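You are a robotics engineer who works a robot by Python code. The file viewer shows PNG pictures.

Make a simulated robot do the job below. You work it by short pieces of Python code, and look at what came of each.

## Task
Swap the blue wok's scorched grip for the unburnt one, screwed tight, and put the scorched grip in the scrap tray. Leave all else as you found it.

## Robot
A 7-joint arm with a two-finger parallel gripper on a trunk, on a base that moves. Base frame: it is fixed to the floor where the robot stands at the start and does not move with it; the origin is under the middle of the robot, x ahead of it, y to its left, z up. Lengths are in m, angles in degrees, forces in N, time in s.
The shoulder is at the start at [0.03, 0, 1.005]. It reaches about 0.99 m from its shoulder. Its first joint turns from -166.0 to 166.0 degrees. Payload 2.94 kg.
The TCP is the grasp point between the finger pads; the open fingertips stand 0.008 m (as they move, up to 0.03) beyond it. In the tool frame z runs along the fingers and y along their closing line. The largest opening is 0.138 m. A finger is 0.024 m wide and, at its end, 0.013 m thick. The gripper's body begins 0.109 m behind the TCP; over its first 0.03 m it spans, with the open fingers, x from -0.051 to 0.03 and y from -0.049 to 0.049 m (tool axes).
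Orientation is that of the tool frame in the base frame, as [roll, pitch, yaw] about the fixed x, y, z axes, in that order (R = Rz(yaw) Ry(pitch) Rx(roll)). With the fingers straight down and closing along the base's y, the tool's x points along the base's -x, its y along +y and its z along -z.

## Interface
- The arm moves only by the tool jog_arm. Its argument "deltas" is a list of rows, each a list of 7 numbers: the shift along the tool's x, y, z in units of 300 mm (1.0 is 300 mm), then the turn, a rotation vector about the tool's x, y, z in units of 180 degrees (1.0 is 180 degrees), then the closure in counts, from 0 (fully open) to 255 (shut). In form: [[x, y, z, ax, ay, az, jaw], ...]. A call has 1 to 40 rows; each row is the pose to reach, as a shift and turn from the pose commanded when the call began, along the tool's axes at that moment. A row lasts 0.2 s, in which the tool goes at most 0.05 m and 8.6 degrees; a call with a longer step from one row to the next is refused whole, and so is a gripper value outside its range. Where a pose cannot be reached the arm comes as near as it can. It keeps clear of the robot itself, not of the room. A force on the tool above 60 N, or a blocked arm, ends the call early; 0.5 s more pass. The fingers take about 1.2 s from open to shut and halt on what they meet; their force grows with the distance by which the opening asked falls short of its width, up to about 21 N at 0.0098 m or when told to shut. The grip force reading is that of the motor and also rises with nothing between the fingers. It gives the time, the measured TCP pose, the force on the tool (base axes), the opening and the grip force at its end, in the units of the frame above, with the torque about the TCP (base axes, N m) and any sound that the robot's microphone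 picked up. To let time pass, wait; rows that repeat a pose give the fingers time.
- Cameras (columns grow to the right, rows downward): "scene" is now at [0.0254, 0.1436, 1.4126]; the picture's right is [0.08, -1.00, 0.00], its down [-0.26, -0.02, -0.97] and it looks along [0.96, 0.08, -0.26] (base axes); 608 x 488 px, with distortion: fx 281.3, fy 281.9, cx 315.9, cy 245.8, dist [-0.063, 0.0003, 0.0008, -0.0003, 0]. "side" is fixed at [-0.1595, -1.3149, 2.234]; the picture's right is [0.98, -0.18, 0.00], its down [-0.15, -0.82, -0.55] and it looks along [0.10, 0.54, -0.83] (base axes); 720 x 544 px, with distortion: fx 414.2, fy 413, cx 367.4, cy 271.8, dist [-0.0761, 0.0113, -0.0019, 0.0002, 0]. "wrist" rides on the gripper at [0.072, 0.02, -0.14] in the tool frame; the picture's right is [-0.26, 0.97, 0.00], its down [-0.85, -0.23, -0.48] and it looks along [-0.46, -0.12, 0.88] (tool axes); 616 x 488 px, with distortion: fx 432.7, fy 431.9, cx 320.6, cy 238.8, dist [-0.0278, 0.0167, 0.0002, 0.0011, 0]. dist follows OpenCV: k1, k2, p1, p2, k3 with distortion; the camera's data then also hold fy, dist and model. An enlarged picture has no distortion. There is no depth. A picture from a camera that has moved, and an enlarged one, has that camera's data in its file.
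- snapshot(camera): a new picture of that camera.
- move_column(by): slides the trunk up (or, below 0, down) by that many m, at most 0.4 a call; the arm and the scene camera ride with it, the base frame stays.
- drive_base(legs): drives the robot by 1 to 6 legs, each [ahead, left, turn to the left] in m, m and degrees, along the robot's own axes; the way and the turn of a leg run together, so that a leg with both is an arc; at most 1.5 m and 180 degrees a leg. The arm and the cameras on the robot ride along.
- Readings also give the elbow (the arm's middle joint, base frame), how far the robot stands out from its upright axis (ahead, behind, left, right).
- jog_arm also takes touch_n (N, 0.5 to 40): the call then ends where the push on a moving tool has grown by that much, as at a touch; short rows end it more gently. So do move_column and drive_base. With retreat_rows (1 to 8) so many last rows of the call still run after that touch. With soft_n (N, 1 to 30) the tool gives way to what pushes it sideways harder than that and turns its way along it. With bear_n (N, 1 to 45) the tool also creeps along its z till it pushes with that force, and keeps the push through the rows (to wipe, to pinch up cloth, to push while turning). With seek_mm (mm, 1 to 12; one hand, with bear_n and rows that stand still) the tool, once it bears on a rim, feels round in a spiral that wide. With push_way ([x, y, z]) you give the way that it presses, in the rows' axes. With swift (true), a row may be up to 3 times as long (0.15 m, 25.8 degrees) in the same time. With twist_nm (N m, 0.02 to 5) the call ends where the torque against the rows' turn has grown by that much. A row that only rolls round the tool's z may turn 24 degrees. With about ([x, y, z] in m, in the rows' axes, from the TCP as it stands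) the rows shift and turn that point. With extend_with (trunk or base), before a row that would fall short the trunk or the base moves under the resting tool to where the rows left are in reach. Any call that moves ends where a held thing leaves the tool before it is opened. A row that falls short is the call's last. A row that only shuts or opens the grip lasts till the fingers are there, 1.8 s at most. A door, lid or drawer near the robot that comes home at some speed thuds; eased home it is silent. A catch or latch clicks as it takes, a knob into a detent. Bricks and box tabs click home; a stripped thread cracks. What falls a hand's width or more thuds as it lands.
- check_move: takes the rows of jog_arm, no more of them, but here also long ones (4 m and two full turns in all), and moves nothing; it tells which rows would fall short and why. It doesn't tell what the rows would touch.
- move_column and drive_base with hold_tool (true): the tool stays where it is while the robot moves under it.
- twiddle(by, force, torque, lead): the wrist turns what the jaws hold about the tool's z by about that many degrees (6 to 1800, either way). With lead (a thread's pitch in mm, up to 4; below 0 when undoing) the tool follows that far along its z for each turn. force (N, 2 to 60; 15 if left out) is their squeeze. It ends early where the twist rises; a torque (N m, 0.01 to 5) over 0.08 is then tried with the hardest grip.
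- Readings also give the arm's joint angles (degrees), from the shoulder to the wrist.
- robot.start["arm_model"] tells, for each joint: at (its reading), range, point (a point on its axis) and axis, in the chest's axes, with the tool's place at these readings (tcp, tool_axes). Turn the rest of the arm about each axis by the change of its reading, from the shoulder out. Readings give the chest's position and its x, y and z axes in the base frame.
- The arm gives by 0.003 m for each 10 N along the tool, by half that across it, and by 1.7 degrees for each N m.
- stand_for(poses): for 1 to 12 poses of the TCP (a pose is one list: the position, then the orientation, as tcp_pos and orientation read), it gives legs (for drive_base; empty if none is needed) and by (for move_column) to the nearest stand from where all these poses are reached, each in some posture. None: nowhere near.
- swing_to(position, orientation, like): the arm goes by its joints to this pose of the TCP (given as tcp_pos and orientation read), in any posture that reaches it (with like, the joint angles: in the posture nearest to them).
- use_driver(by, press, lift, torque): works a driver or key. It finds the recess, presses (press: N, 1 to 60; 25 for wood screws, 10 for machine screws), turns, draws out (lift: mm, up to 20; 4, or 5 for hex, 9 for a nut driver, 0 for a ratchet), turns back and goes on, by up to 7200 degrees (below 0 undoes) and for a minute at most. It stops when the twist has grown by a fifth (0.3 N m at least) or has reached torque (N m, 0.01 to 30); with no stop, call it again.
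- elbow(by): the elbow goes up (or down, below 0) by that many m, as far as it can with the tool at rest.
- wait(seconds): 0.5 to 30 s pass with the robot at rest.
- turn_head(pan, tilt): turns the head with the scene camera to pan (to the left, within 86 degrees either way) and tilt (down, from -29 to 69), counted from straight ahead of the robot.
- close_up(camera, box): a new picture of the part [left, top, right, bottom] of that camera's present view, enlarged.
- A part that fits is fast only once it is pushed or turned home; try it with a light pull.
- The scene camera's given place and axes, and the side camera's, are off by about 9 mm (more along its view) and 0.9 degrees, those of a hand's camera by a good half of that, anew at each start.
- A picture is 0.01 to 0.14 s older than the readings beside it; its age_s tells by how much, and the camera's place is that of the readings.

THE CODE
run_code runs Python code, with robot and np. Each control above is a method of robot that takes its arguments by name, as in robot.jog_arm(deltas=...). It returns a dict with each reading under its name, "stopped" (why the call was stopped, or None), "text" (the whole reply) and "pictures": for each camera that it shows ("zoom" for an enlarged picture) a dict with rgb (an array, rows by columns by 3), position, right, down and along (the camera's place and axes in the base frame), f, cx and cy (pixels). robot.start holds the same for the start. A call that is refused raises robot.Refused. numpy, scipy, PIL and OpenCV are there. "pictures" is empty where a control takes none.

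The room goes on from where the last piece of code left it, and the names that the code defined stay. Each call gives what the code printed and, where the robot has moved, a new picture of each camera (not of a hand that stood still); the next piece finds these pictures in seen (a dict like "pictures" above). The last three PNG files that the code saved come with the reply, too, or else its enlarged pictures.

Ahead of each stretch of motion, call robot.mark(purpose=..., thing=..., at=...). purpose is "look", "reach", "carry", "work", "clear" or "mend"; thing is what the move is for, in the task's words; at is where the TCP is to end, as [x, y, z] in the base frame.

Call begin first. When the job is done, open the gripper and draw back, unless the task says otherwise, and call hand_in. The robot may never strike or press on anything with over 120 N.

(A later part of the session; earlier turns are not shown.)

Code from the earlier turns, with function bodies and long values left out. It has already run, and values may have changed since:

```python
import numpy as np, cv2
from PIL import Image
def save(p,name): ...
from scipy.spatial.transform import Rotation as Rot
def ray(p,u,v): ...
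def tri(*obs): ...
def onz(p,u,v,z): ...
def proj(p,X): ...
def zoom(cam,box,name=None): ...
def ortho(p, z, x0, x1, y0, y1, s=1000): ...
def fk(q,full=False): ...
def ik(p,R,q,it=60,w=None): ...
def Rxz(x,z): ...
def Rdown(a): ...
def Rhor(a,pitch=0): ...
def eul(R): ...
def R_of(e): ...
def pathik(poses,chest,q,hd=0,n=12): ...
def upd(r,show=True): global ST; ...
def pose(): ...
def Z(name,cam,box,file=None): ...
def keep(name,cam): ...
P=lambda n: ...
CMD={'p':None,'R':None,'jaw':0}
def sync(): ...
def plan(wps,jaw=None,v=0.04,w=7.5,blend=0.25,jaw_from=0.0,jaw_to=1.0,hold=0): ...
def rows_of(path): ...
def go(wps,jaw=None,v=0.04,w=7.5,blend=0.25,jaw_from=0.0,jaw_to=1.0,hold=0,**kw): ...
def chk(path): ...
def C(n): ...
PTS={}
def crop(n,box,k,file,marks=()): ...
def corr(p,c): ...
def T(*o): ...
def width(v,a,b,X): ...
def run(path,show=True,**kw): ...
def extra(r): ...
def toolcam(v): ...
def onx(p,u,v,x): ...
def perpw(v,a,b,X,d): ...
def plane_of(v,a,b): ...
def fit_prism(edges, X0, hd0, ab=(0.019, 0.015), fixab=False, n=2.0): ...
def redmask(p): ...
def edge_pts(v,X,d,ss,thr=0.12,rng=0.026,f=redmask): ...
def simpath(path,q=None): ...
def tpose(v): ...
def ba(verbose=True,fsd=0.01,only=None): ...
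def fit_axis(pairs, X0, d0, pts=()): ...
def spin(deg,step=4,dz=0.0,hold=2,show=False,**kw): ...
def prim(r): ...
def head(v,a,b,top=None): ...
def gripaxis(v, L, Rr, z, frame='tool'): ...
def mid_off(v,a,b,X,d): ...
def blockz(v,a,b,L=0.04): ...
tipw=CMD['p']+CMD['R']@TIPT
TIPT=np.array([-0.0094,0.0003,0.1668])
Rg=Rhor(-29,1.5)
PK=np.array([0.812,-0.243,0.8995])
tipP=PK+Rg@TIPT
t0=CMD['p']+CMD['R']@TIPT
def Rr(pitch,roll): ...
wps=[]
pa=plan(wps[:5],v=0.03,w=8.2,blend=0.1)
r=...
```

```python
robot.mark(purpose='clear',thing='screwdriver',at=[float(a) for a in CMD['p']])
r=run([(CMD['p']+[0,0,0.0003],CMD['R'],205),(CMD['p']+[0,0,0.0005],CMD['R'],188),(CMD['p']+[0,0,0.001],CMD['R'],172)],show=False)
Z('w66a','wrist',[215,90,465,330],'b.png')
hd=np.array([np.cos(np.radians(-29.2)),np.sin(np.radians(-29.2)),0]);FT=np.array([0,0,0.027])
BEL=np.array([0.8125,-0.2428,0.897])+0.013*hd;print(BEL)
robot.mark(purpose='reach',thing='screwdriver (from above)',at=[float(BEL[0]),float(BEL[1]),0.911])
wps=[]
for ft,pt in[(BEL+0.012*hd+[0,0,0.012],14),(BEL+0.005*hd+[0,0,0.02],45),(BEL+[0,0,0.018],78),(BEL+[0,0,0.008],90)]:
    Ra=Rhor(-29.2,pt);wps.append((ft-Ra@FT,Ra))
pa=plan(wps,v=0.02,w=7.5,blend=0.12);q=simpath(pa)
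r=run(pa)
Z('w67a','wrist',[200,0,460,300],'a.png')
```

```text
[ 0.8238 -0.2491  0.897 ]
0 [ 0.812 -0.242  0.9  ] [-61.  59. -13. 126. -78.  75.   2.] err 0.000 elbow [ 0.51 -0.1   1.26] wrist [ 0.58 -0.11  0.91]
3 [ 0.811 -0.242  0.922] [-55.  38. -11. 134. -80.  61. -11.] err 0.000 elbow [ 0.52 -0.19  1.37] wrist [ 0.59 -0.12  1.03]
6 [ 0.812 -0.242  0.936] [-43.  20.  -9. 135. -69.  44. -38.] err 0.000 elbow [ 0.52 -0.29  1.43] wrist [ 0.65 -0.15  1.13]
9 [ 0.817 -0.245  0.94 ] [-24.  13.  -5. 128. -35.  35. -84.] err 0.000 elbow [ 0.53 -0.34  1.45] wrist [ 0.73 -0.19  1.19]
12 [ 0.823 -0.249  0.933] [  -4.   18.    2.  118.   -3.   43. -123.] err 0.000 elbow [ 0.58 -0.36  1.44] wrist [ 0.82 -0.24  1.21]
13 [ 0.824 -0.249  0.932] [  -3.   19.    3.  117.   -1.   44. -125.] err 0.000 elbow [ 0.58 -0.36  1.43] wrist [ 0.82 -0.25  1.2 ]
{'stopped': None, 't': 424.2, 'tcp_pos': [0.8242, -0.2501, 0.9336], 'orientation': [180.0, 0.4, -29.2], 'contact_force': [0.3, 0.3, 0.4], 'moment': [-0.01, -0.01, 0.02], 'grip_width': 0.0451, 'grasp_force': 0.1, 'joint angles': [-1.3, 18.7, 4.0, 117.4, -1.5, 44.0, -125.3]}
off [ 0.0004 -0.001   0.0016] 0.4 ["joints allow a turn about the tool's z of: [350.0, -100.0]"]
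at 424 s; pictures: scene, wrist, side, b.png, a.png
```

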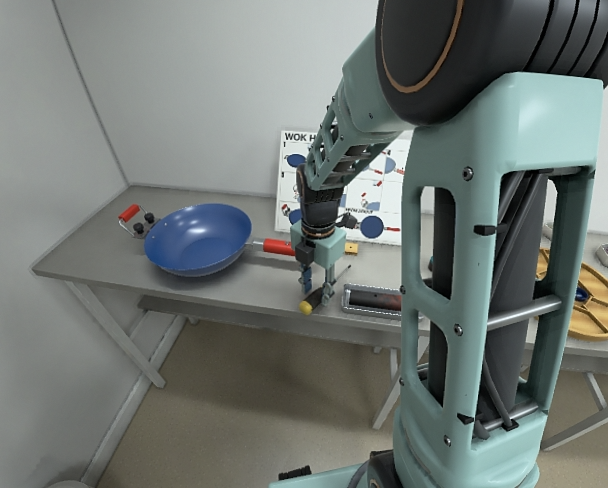

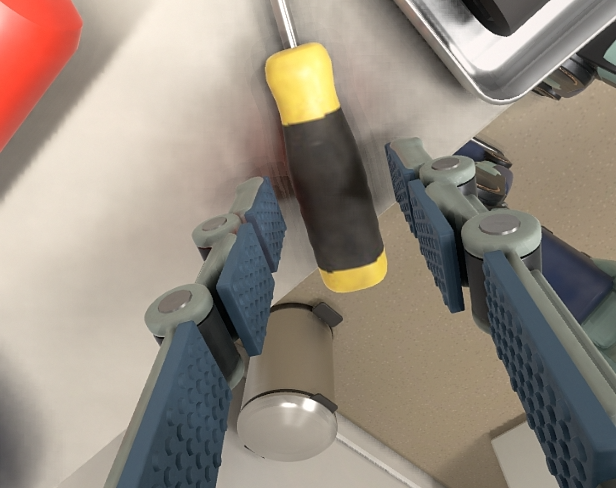

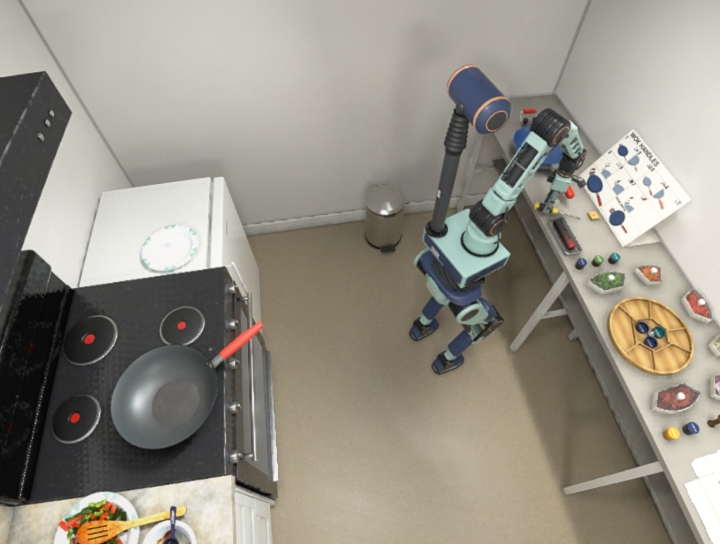

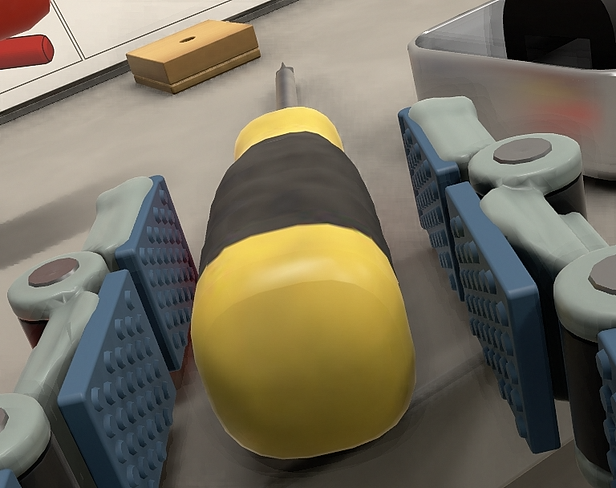

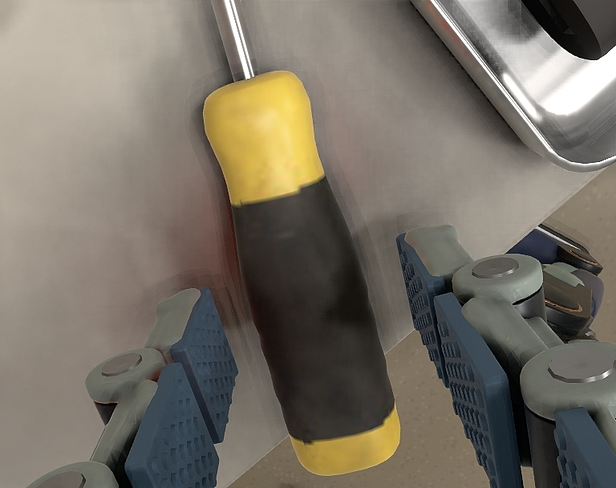

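```python
def prof(s): return np.interp(s,[0,0.003,0.008,0.016,0.045,0.06,0.077,0.09,0.098,0.1],[0.008,0.012,0.0148,0.0157,0.0163,0.0152,0.0122,0.0133,0.012,0.008])
def unwrap(v,RE,d,gain=True):
    d=d/np.linalg.norm(d);rt=np.cross(d,[0,0,1]);rt/=np.linalg.norm(rt);up=np.cross(rt,d)
    ph=np.radians(np.arange(-180,180,0.4));s=np.arange(0.1,0,-0.0004);S,PH=np.meshgrid(s,ph,indexing='ij')
    N=np.cos(PH)[...,None]*up+np.sin(PH)[...,None]*rt;X=RE+S[...,None]*d+prof(S)[...,None]*N
    p=C(v);uv=proj(p,X.reshape(-1,3));im=cv2.remap(p['rgb'],uv[0].reshape(S.shape).astype('f4'),uv[1].reshape(S.shape).astype('f4'),cv2.INTER_CUBIC).astype(float)
    w=p['position']-X;w/=np.linalg.norm(w,axis=-1,keepdims=True);vis=(w*N).sum(-1)>0.15
    im=255*(np.clip(im,0,255)/255)**0.6;im[~vis]=255
    im=im.astype('u1').copy();cv2.putText(im,v,(5,20),0,0.6,(0,0,255))
    for a in range(-180,180,45): cv2.line(im,(int((a+180)/0.4),0),(int((a+180)/0.4),8),(255,0,0))
    return im
f1=T(('w2a',307.5,156.5),('w1a',348,212.5),('s1b',226.5,178))[0];b1=T(('w2a',374.5,378),('w1a',490,237.5),('s1b',108,149.5))[0];d1=PTS['tip']-b1;d1/=np.linalg.norm(d1);RE1=b1-0.016*d1;print(RE1,d1,f1)
Z('s67a','scene',[285,270,345,320],'b.png')
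f3=onz(C('w67a'),279,191,0.8945);b3=onz(C('w67a'),343,420,0.8995);d3=f3-b3;d3/=np.linalg.norm(d3);RE3=b3-0.016*d3;print(RE3,d3,np.degrees(np.arctan2(d3[1],d3[0])))
RE2=np.array([0.7851,-0.252,0.8993]);d2=PTS['tip2']-RE2
Image.fromarray(np.vstack([unwrap('w2a',RE1,d1),unwrap('s3a',RE1,d1),unwrap('w1a',RE1,d1),unwrap('w67a',RE3,d3),unwrap('s8a',RE2,d2)])).save('a.png')
```

```text
[ 0.9569 -0.2956  0.8991] [-0.1012 -0.9928 -0.0635] [ 0.9494 -0.3723  0.8937]
[ 0.7782 -0.2231  0.9008] [ 0.8695 -0.4877 -0.0784] -29.290218075251264
at 424 s; pictures: b.png, a.png
```

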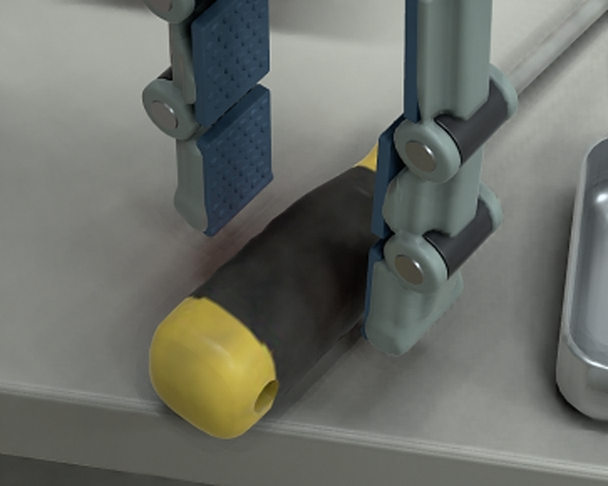

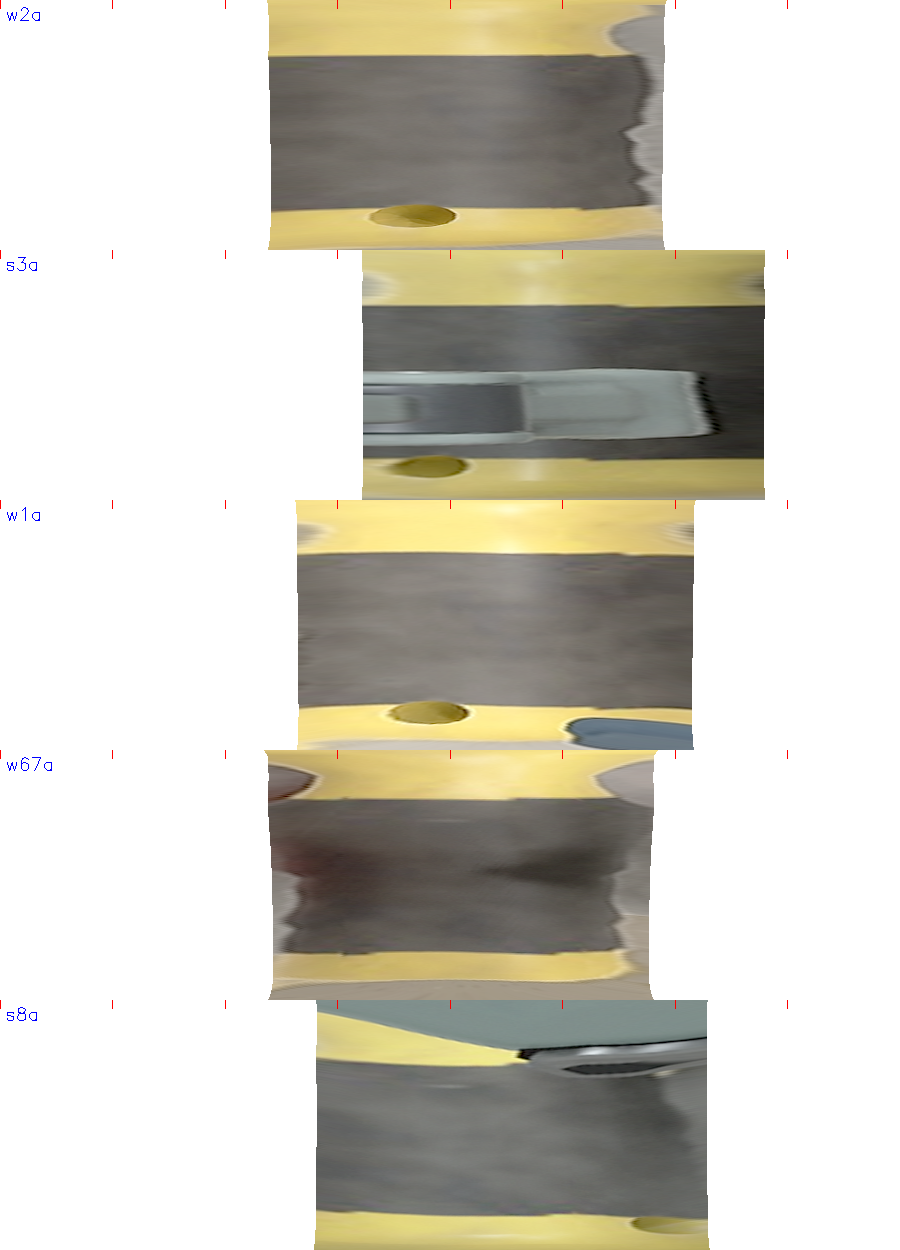

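```python
Z('w67b','wrist',[305,245,400,305]);Z('w67c','wrist',[270,95,360,140])
def strip(v,RE,d):
    im=unwrap(v,RE,d);a=np.vstack([im[0:1],im[40:80,:],im[190:225,:]])[:,225:790];a=cv2.resize(a,None,fx=2.4,fy=2.4,interpolation=cv2.INTER_CUBIC)
    cv2.putText(a,v,(5,20),0,0.6,(0,0,255))
    for g in range(-90,135,15): x=int(((g+180)/0.4-225)*2.4);cv2.putText(a,str(g),(x-8,100),0,0.4,(255,0,0))
    return a
Image.fromarray(np.vstack([strip('w3',RE1,d1),strip('w3a',RE1,d1),strip('w2a',RE1,d1),strip('s3a',RE1,d1),strip('w67a',RE3,d3),strip('w67b',RE3,d3),strip('s67a',RE3,d3)])).save('a.png')
```

```text
at 424 s; pictures: a.png
```

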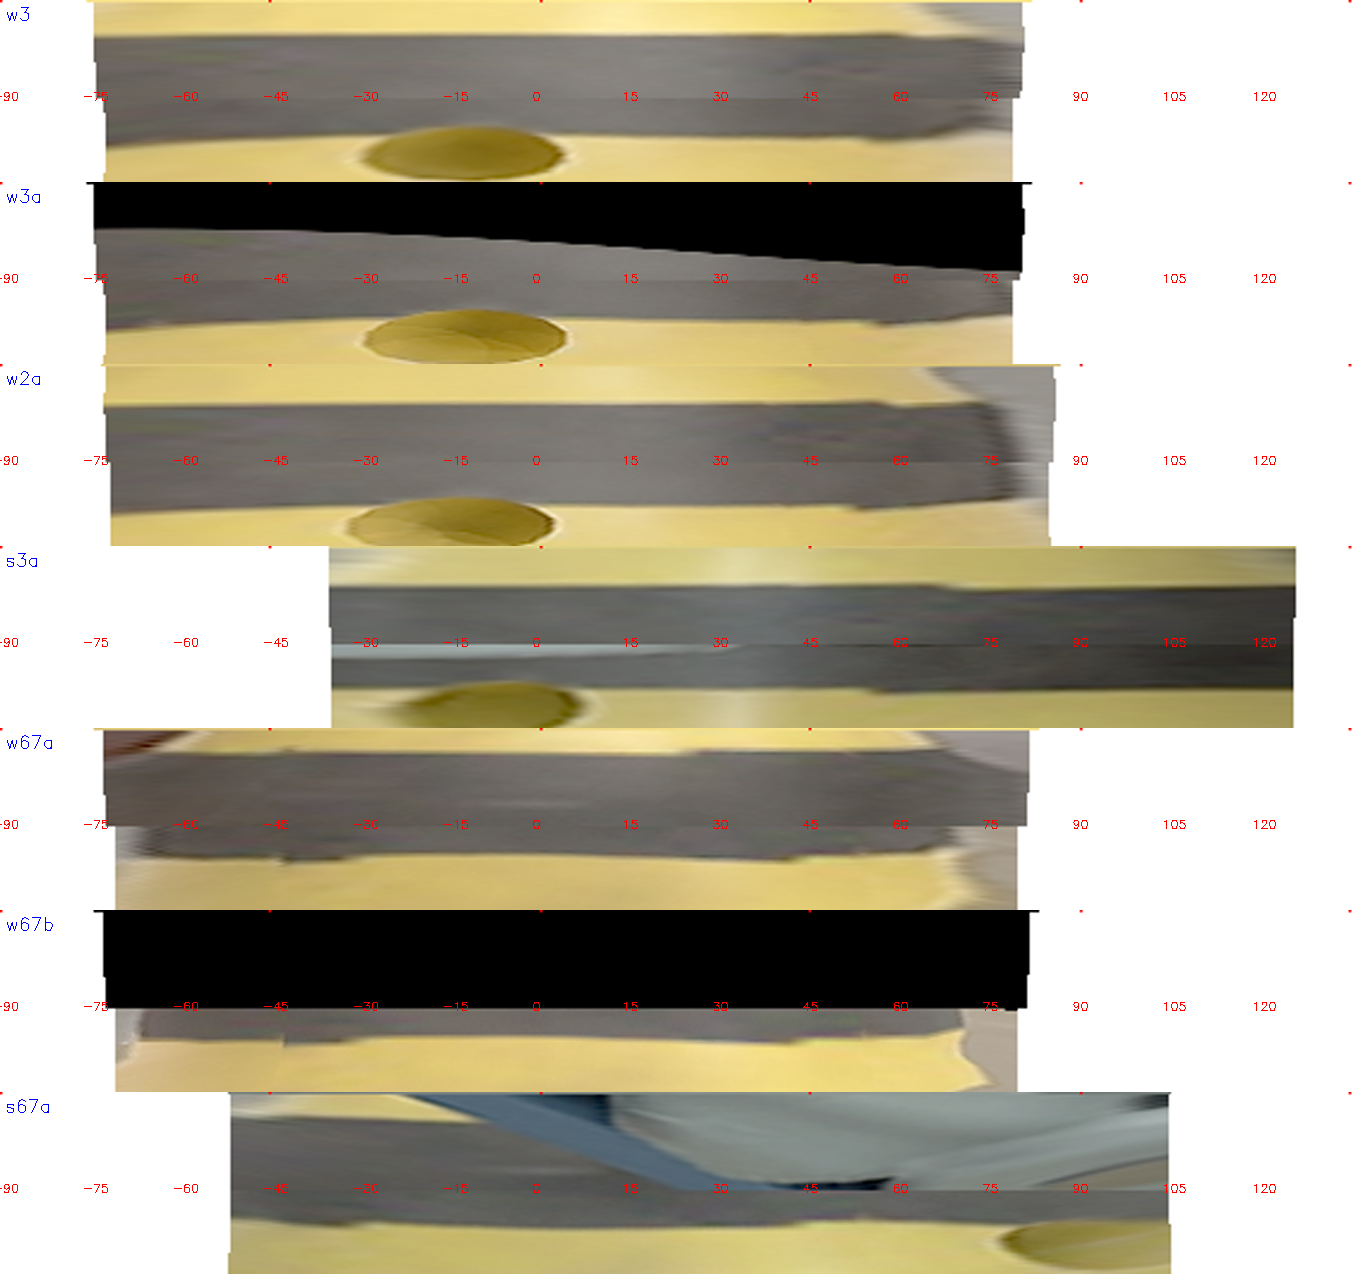

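```python
t,R=tpose('w67a');ft=R.T@(f3-t);bt=R.T@(b3-t);print(ft,bt)
c=bt+(ft-bt)*(47-16)/(77-16);print(c)
tg=CMD['p']+CMD['R']@[c[0],c[1],0];tg[2]=0.9108
r=go([(tg+[0,0,0.008],None),(tg,None)],jaw=182,v=0.004,blend=0.1,touch_n=3)
if r['stopped']: r=go([(CMD['p']+[0,0,0.001],None)],show=False)
r=run([(CMD['p'],CMD['R'],255),(CMD['p'],CMD['R'],255)])
TOP=(CMD['p'].copy(),CMD['R'].copy())
Z('w68a','wrist',[200,0,460,320],'a.png')
robot.mark(purpose='carry',thing='screwdriver (back to its place)',at=[0.925,-0.343,0.911])
r=go([(CMD['p']+[0,0,0.012],None)],v=0.004,hold=1)
Z('w69a','wrist',[200,0,460,320],'b.png');Z('s69a','scene',[290,250,370,320],'c.png')
```

```text
[ 0.0265 -0.0011  0.0383] [-0.0371 -0.001   0.0336]
[-0.0048 -0.001   0.036 ]
{'stopped': None, 't': 426.3, 'tcp_pos': [0.819, -0.2451, 0.9097], 'orientation': [-180.0, 0.1, -29.2], 'contact_force': [-0.2, -0.5, 0.0], 'moment': [-0.03, 0.01, 0.03], 'grip_width': 0.0401, 'grasp_force': 0.0, 'joint angles': [-1.9, 20.9, 4.1, 118.9, -2.0, 40.4, -124.3]}
off [-0.0013  0.0011 -0.0011] 0.02 ["joints allow a turn about the tool's z of: [350.0, -100.0]"]
{'stopped': None, 't': 427.3, 'tcp_pos': [0.8189, -0.2452, 0.9097], 'orientation': [-180.0, 0.2, -29.2], 'contact_force': [-0.3, -0.8, 1.1], 'moment': [-0.03, 0.02, -0.01], 'grip_width': 0.0296, 'grasp_force': 20.5, 'joint angles': [-1.8, 20.9, 4.1, 118.8, -1.9, 40.5, -124.3]}
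off [-0.001   0.0007 -0.0008] 0.09 ['mean force: [-0.08, -0.06, 0.08]', "joints allow a turn about the tool's z of: [350.0, -100.0]"]
{'stopped': None, 't': 428.8, 'tcp_pos': [0.8206, -0.2468, 0.9224], 'orientation': [-180.0, 0.2, -29.2], 'contact_force': [0.6, 0.0, -0.6], 'moment': [0.02, 0.06, -0.02], 'grip_width': 0.0296, 'grasp_force': 21.0, 'joint angles': [-1.7, 19.6, 4.3, 118.2, -1.8, 42.4, -124.5]}
off [ 0.001  -0.0011  0.0002] 0.06 ["joints allow a turn about the tool's z of: [350.0, -100.0]"]
at 429 s; pictures: scene, wrist, side, a.png, b.png, c.png
```

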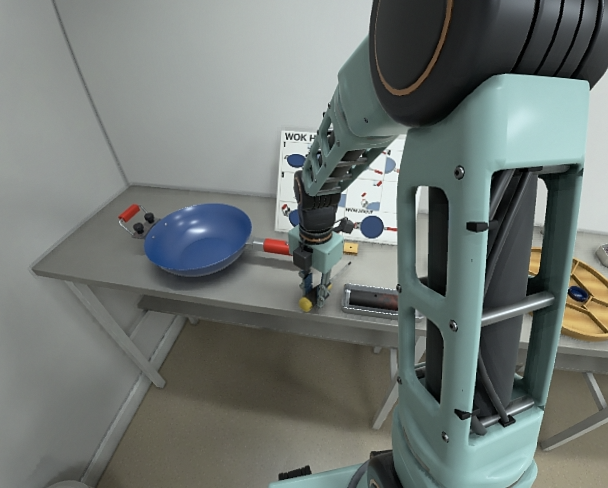

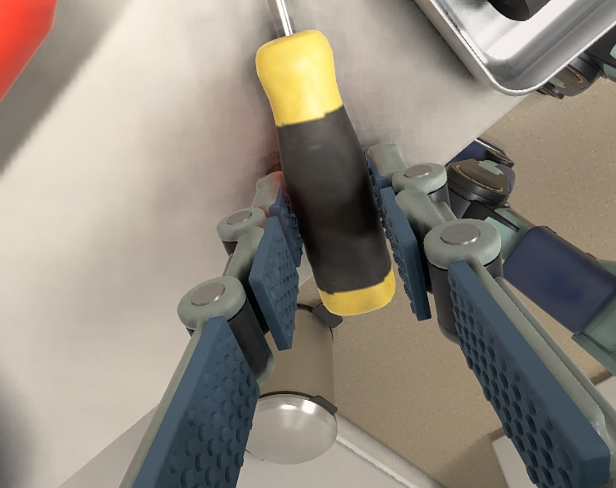

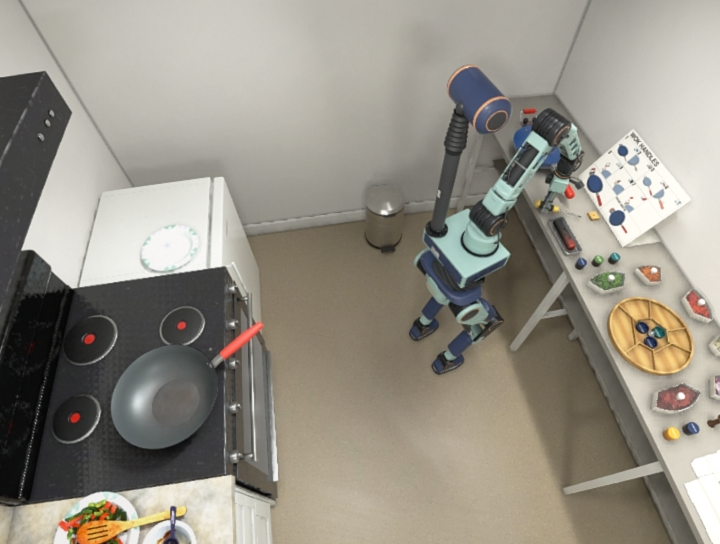

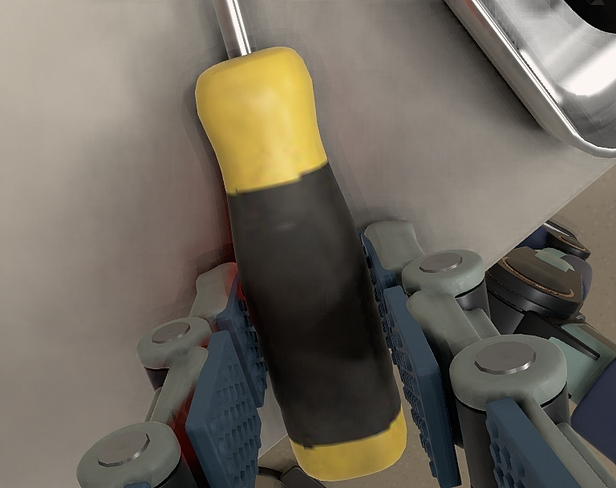

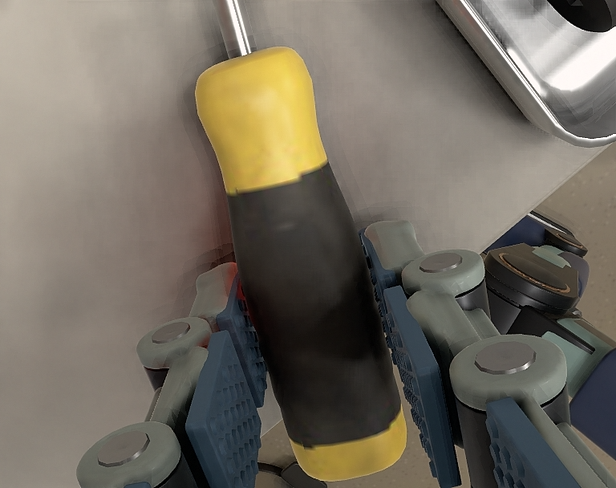

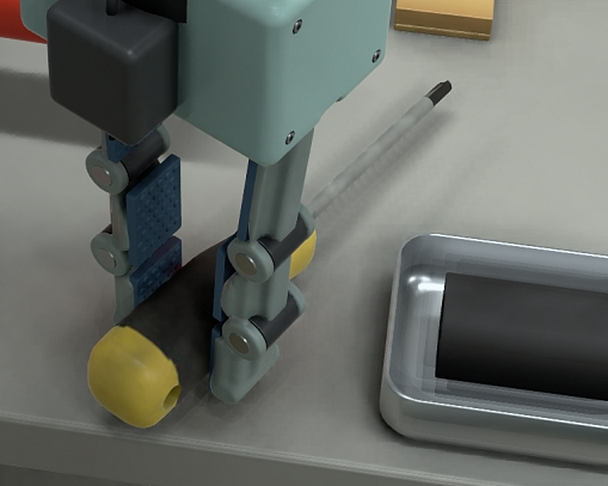

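```python
r=go([([0.822,-0.255,0.951],Rdown(-32)),([0.838,-0.30,0.953],Rdown(-47)),([0.89,-0.34,0.953],Rdown(-72)),([0.925,-0.343,0.948],Rdown(-89)),([0.925,-0.343,0.917],None)],v=0.016,w=5,blend=0.2)
if not r['stopped']:
    r=go([([0.925,-0.343,0.907],None)],v=0.002,touch_n=3,hold=1)
```

```text
{'stopped': None, 't': 432.7, 'tcp_pos': [0.9242, -0.3431, 0.9169], 'orientation': [179.9, -0.1, -88.7], 'contact_force': [0.1, -0.2, -0.5], 'moment': [0.03, 0.0, -0.03], 'grip_width': 0.0296, 'grasp_force': 20.5, 'joint angles': [1.7, 29.4, -10.8, 103.5, 7.0, 47.9, -87.9]}
off [-0.0008 -0.0001 -0.0001] 0.33 ["joints allow a turn about the tool's z of: [300.0, -140.0]"]
{'stopped': "stopped in row 7: the force on the tool changed by as much as was asked; the commanded pose now lies on the row's line, as far along as the tool got", 't': 434.6, 'tcp_pos': [0.924, -0.3435, 0.9111], 'orientation': [179.9, -0.1, -88.6], 'contact_force': [-0.4, 0.0, 0.5], 'moment': [0.04, -0.01, 0.0], 'grip_width': 0.0296, 'grasp_force': 21.1, 'joint angles': [1.9, 30.2, -10.5, 103.5, 7.2, 47.0, -88.0]}
off [-0.001  -0.0005  0.0041] 0.33 ["joints allow a turn about the tool's z of: [300.0, -140.0]", "stopped in row 7: the force on the tool changed by as much as was asked; the commanded pose now lies on the row's line, as far along as the tool got"]
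at 435 s; pictures: scene, wrist, side
```

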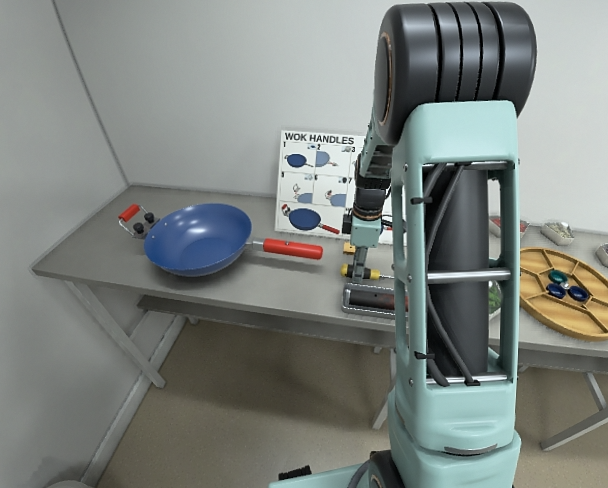

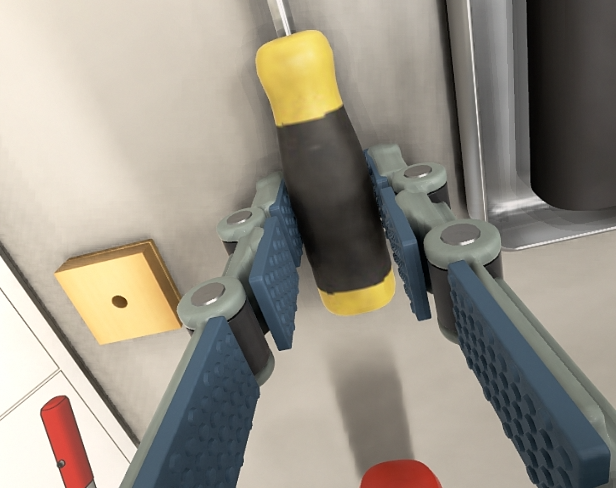

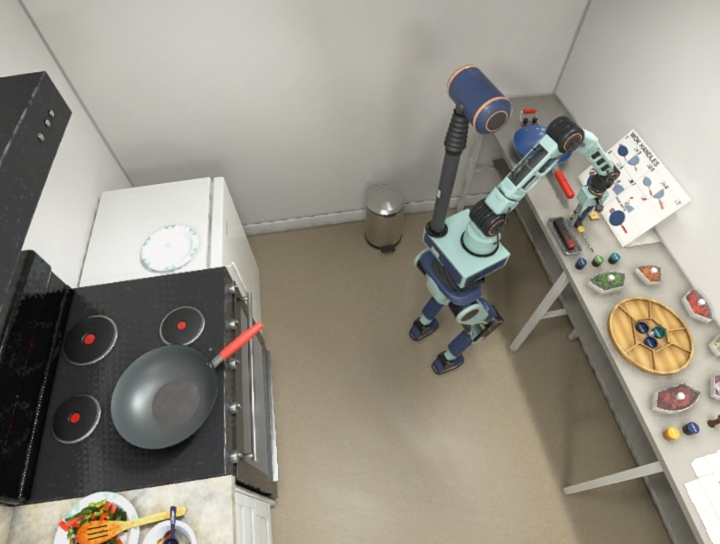

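```python
robot.mark(purpose='clear',thing='screwdriver',at=[0.924,-0.343,0.95])
r=run([(CMD['p'],CMD['R'],205),(CMD['p'],CMD['R'],180)],show=False)
PL=CMD['p'].copy()
robot.mark(purpose='mend',thing='screwdriver (roll back as it lay before its fall)',at=[0.967,-0.343,0.938])
r=go([(PL+[0,0,0.036],None)],v=0.012,show=False)
r=go([(PL+[-0.013,0,0.034],None)],jaw=250,v=0.005,hold=1)
r=go([(PL+[-0.013,0,0.024],None)],v=0.002,touch_n=3,hold=1)
Z('w70a','wrist',[200,0,460,320],'a.png');Z('s70a','scene',[330,240,390,288],'b.png')
```

```text
{'stopped': None, 't': 438.1, 'tcp_pos': [0.912, -0.3439, 0.9448], 'orientation': [179.9, 0.0, -89.0], 'contact_force': [0.0, 0.1, -0.4], 'moment': [0.02, -0.02, -0.03], 'grip_width': 0.0031, 'grasp_force': 0.0, 'joint angles': [1.3, 25.2, -10.8, 105.0, 6.0, 50.4, -86.5]}
off [ 0.001  -0.0004 -0.0003] 0.16 ["joints allow a turn about the tool's z of: [300.0, -140.0]"]
{'stopped': "stopped in row 6: the force on the tool changed by as much as was asked; the commanded pose now lies on the row's line, as far along as the tool got", 't': 439.8, 'tcp_pos': [0.9122, -0.3432, 0.9395], 'orientation': [179.9, -0.1, -89.2], 'contact_force': [0.0, -0.5, 0.9], 'moment': [-0.02, 0.0, 0.0], 'grip_width': 0.0031, 'grasp_force': 0.1, 'joint angles': [1.4, 25.7, -10.7, 105.2, 6.1, 49.7, -86.6]}
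off [0.0012 0.0003 0.0044] 0.31 ["joints allow a turn about the tool's z of: [300.0, -140.0]", "stopped in row 6: the force on the tool changed by as much as was asked; the commanded pose now lies on the row's line, as far along as the tool got"]
at 440 s; pictures: scene, wrist, side, a.png, b.png
```

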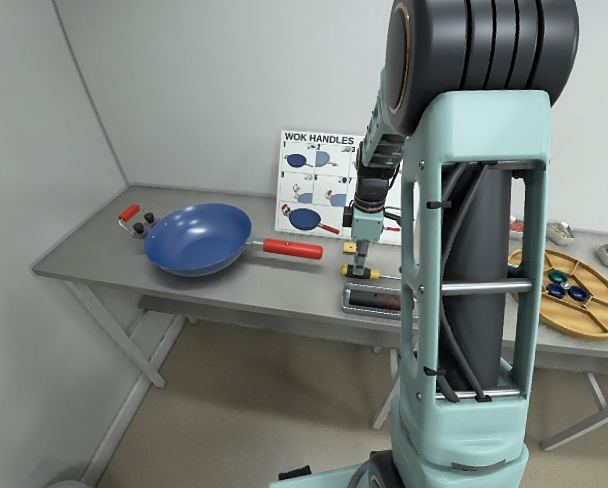

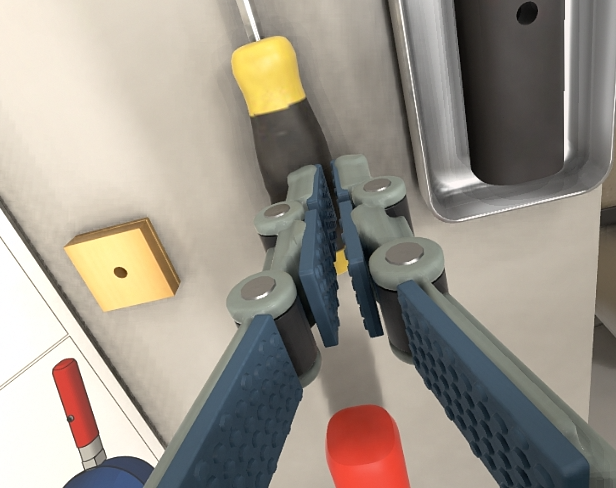

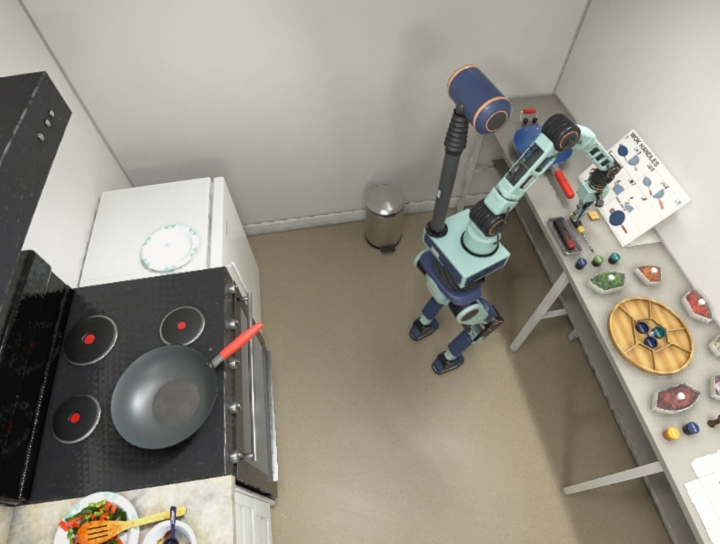

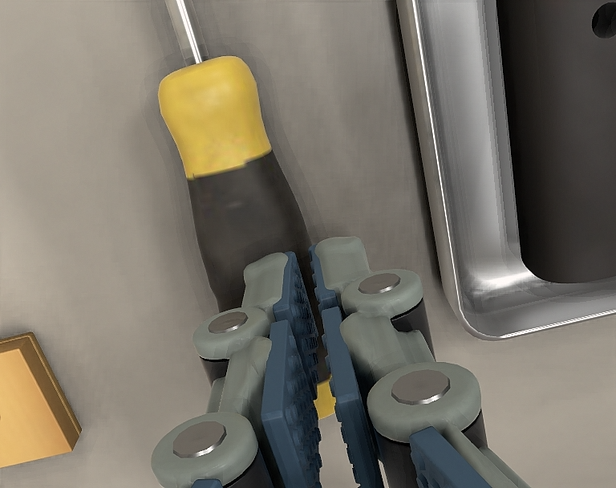

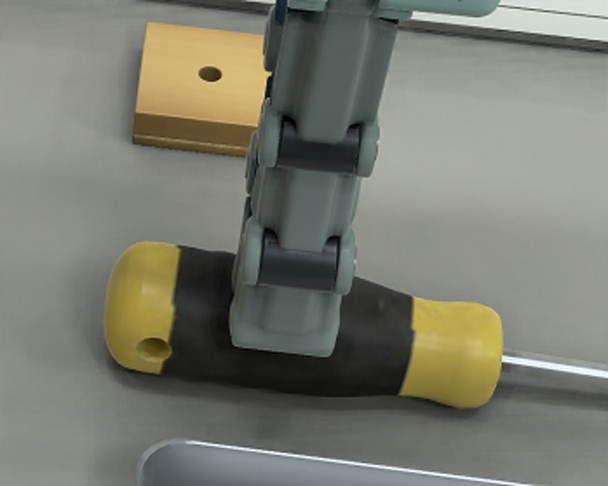

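```python
p0=CMD['p'].copy()
path=[(p0+[0,0,-0.0007],CMD['R'],250)]+[(p0+[x,0,-0.0007],CMD['R'],250) for x in np.linspace(0.002,0.048,17)]
r=run(path,bear_n=4)
Z('w71a','wrist',[200,0,460,320],'a.png');Z('s71a','scene',[330,240,390,288],'b.png')
```

```text
{'stopped': None, 't': 444.0, 'tcp_pos': [0.9598, -0.3427, 0.9372], 'orientation': [179.7, 0.0, -89.1], 'contact_force': [-2.2, 1.7, 4.4], 'moment': [0.07, 0.07, 0.01], 'grip_width': 0.0036, 'grasp_force': 0.3, 'joint angles': [3.5, 32.3, -10.0, 94.5, 6.8, 54.0, -87.5]}
off [-0.0004  0.0005 -0.0016] 0.24 ["joints allow a turn about the tool's z of: [300.0, -130.0]"]
at 444 s; pictures: scene, wrist, side, a.png, b.png
```

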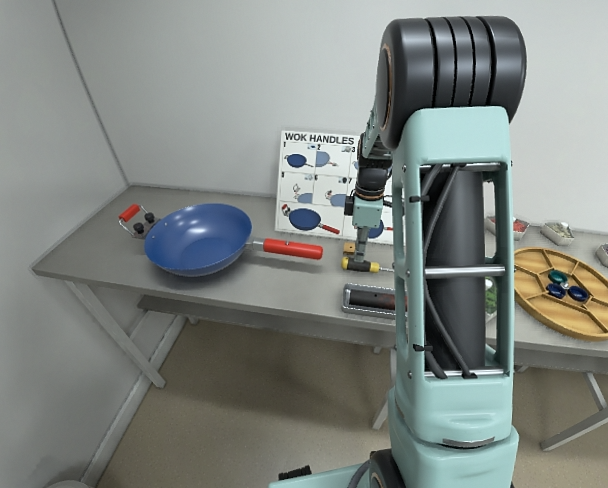

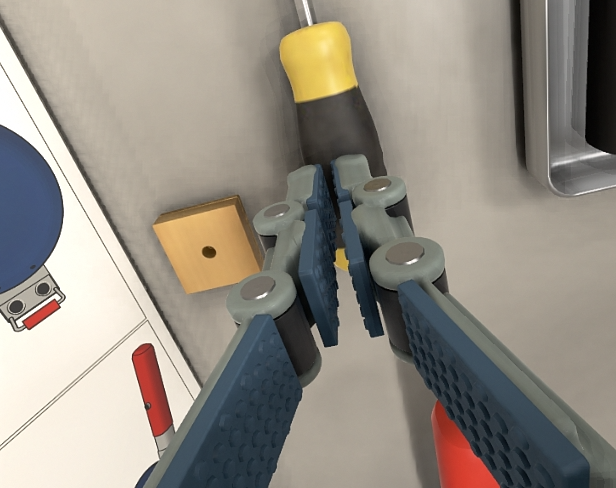

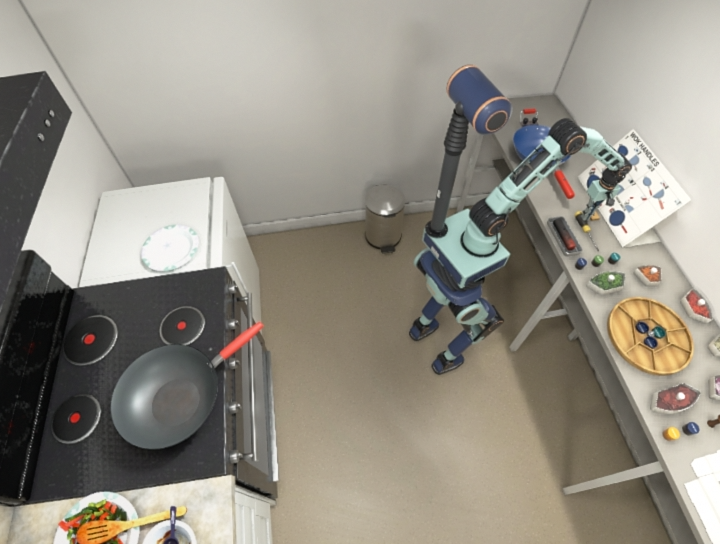

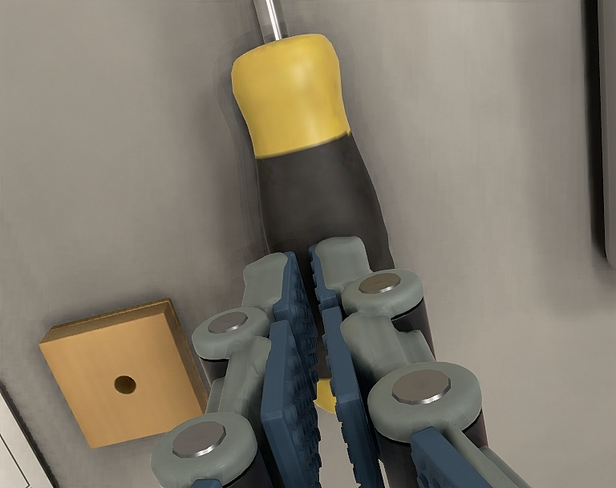

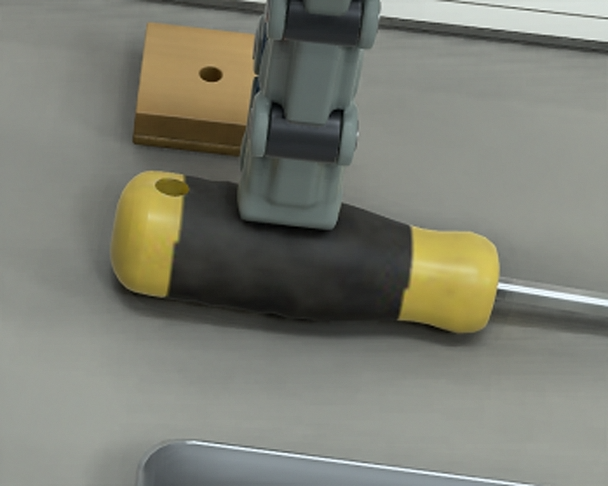

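```python
import inspect
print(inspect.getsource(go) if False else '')
print(CMD['p'], CMD['jaw'])
robot.mark(purpose='clear', thing='screwdriver', at=[0.85,-0.40,1.10])
p0=np.array(CMD['p']).copy()
r=go([(p0+[0,0,0.012],None)],v=0.003)
print(pose() if callable(pose) else '')
```

```text
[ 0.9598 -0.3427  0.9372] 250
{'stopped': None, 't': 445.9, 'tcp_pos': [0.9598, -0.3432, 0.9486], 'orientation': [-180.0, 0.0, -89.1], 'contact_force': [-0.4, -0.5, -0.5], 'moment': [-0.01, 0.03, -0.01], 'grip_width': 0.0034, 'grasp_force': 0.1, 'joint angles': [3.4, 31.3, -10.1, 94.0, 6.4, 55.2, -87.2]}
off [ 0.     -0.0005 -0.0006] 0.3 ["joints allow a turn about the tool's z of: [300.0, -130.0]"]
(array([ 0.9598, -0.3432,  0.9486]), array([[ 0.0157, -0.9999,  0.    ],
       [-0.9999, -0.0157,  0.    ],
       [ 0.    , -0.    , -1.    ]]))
at 446 s; pictures: scene, wrist, side
```

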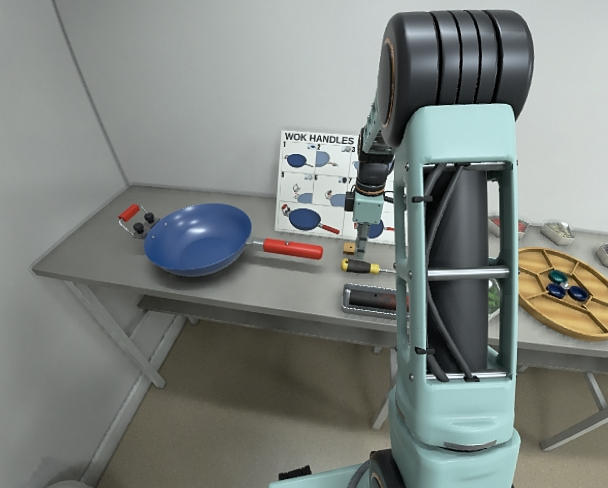

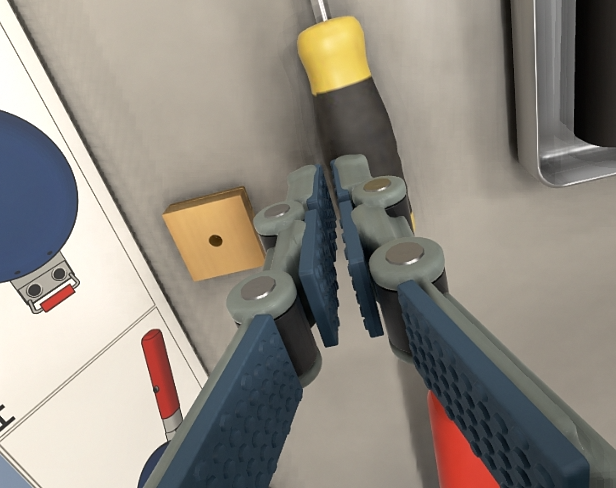

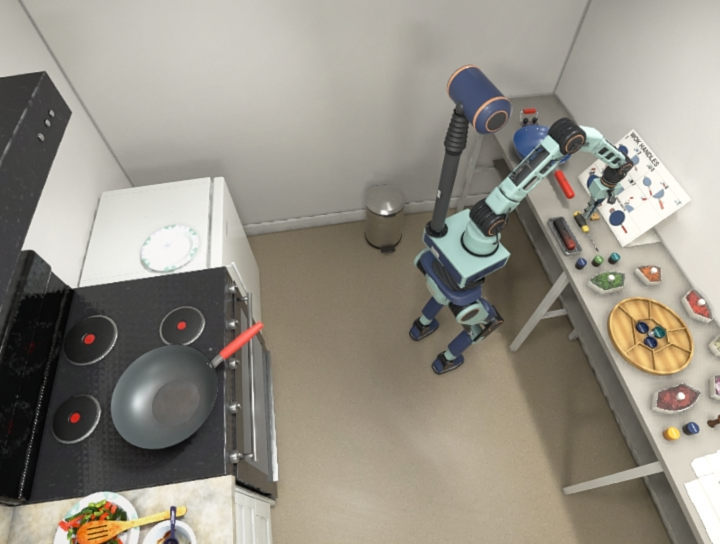

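```python
pp=plan([(np.array([0.955,-0.345,1.01]),None),(np.array([0.86,-0.40,1.10]),None)],jaw=0,jaw_from=0.3,jaw_to=1.0)
for q in pp: print(np.round(q[0],3), q[2])
```

```text
(wps, jaw=None, v=0.04, w=7.5, blend=0.25, jaw_from=0.0, jaw_to=1.0, hold=0, **kw)
(wps, jaw=None, v=0.04, w=7.5, blend=0.25, jaw_from=0.0, jaw_to=1.0, hold=0)
(path, show=True, **kw)
[ 0.959 -0.343  0.957] 250.0
[ 0.957 -0.344  0.983] 250.0
[ 0.946 -0.35   1.011] 223.21428571428572
[ 0.928 -0.361  1.036] 178.57142857142856
[ 0.905 -0.374  1.057] 133.92857142857142
[ 0.883 -0.387  1.079] 89.28571428571428
[ 0.866 -0.397  1.095] 44.64285714285714
[ 0.86 -0.4   1.1 ] 0.0
at 446 s; pictures: none, as the robot has not moved
```

```python
robot.mark(purpose='clear', thing='screwdriver', at=[0.85,-0.42,1.12])
r=go([(np.array([0.955,-0.345,1.01]),None),(np.array([0.85,-0.42,1.12]),None)],jaw=0,jaw_from=0.25,jaw_to=0.95,v=0.035,hold=1)
```

```text
{'stopped': None, 't': 448.2, 'tcp_pos': [0.8501, -0.4206, 1.1216], 'orientation': [179.8, 0.0, -89.0], 'contact_force': [-0.2, -0.2, -0.1], 'moment': [0.01, -0.01, -0.02], 'grip_width': 0.1374, 'grasp_force': 0.1, 'joint angles': [7.2, 4.2, -13.0, 102.3, 1.0, 73.8, -92.0]}
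off [ 0.0001 -0.0006  0.0016] 0.1 ["joints allow a turn about the tool's z of: [260.0, -80.0]"]
at 448 s; pictures: scene, wrist, side
```

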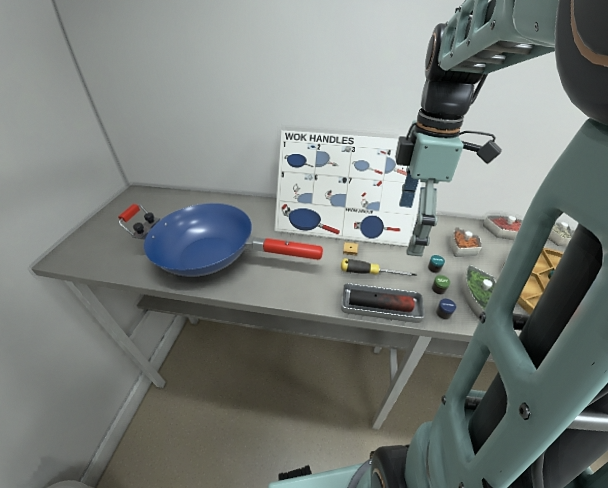

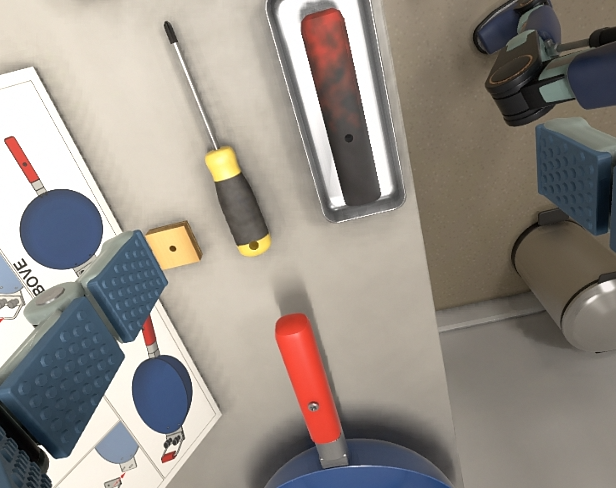

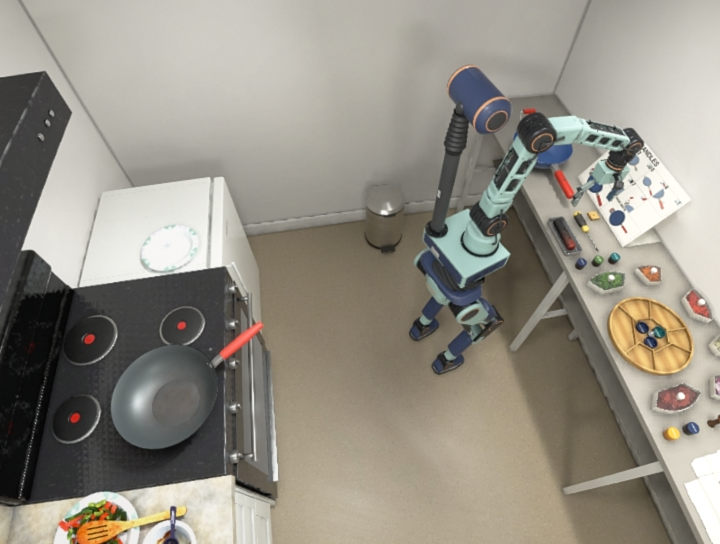

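```python
Z('fin1','wrist',[230,300,400,480],'fin1.png')
Z('fin2','scene',[100,120,480,340],'fin2.png')
Z('fin3','scene',[235,215,345,285],'fin3.png')
```

```text
at 448 s; pictures: fin1.png, fin2.png, fin3.png
```

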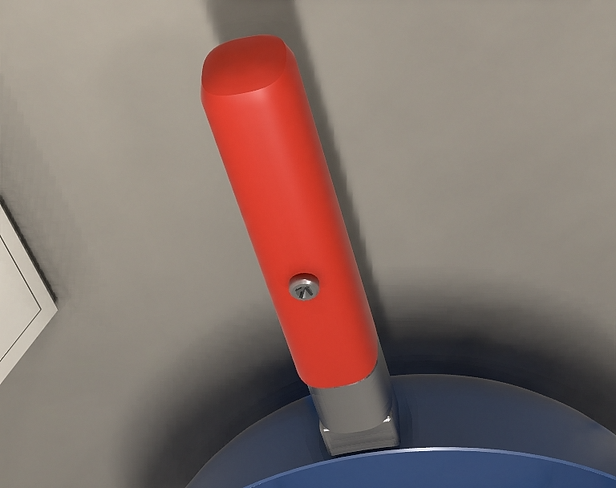

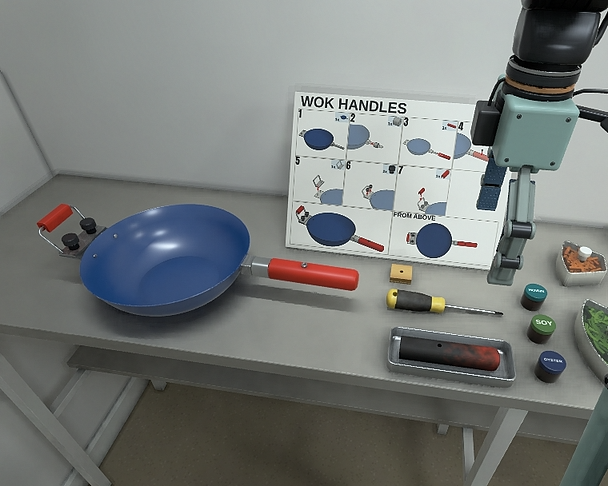

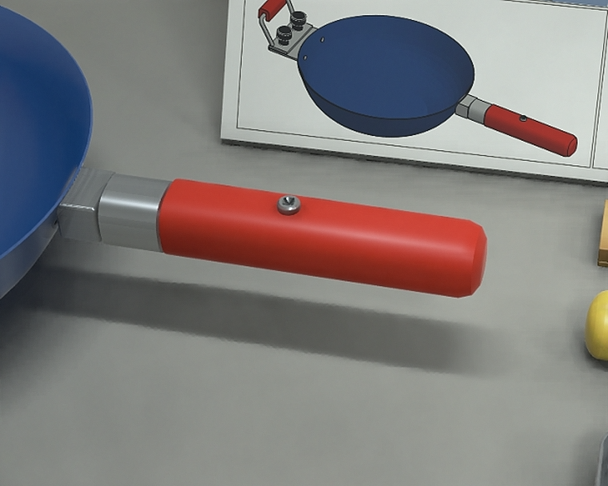

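Request:
hand_in()

```text
Handed in.
```

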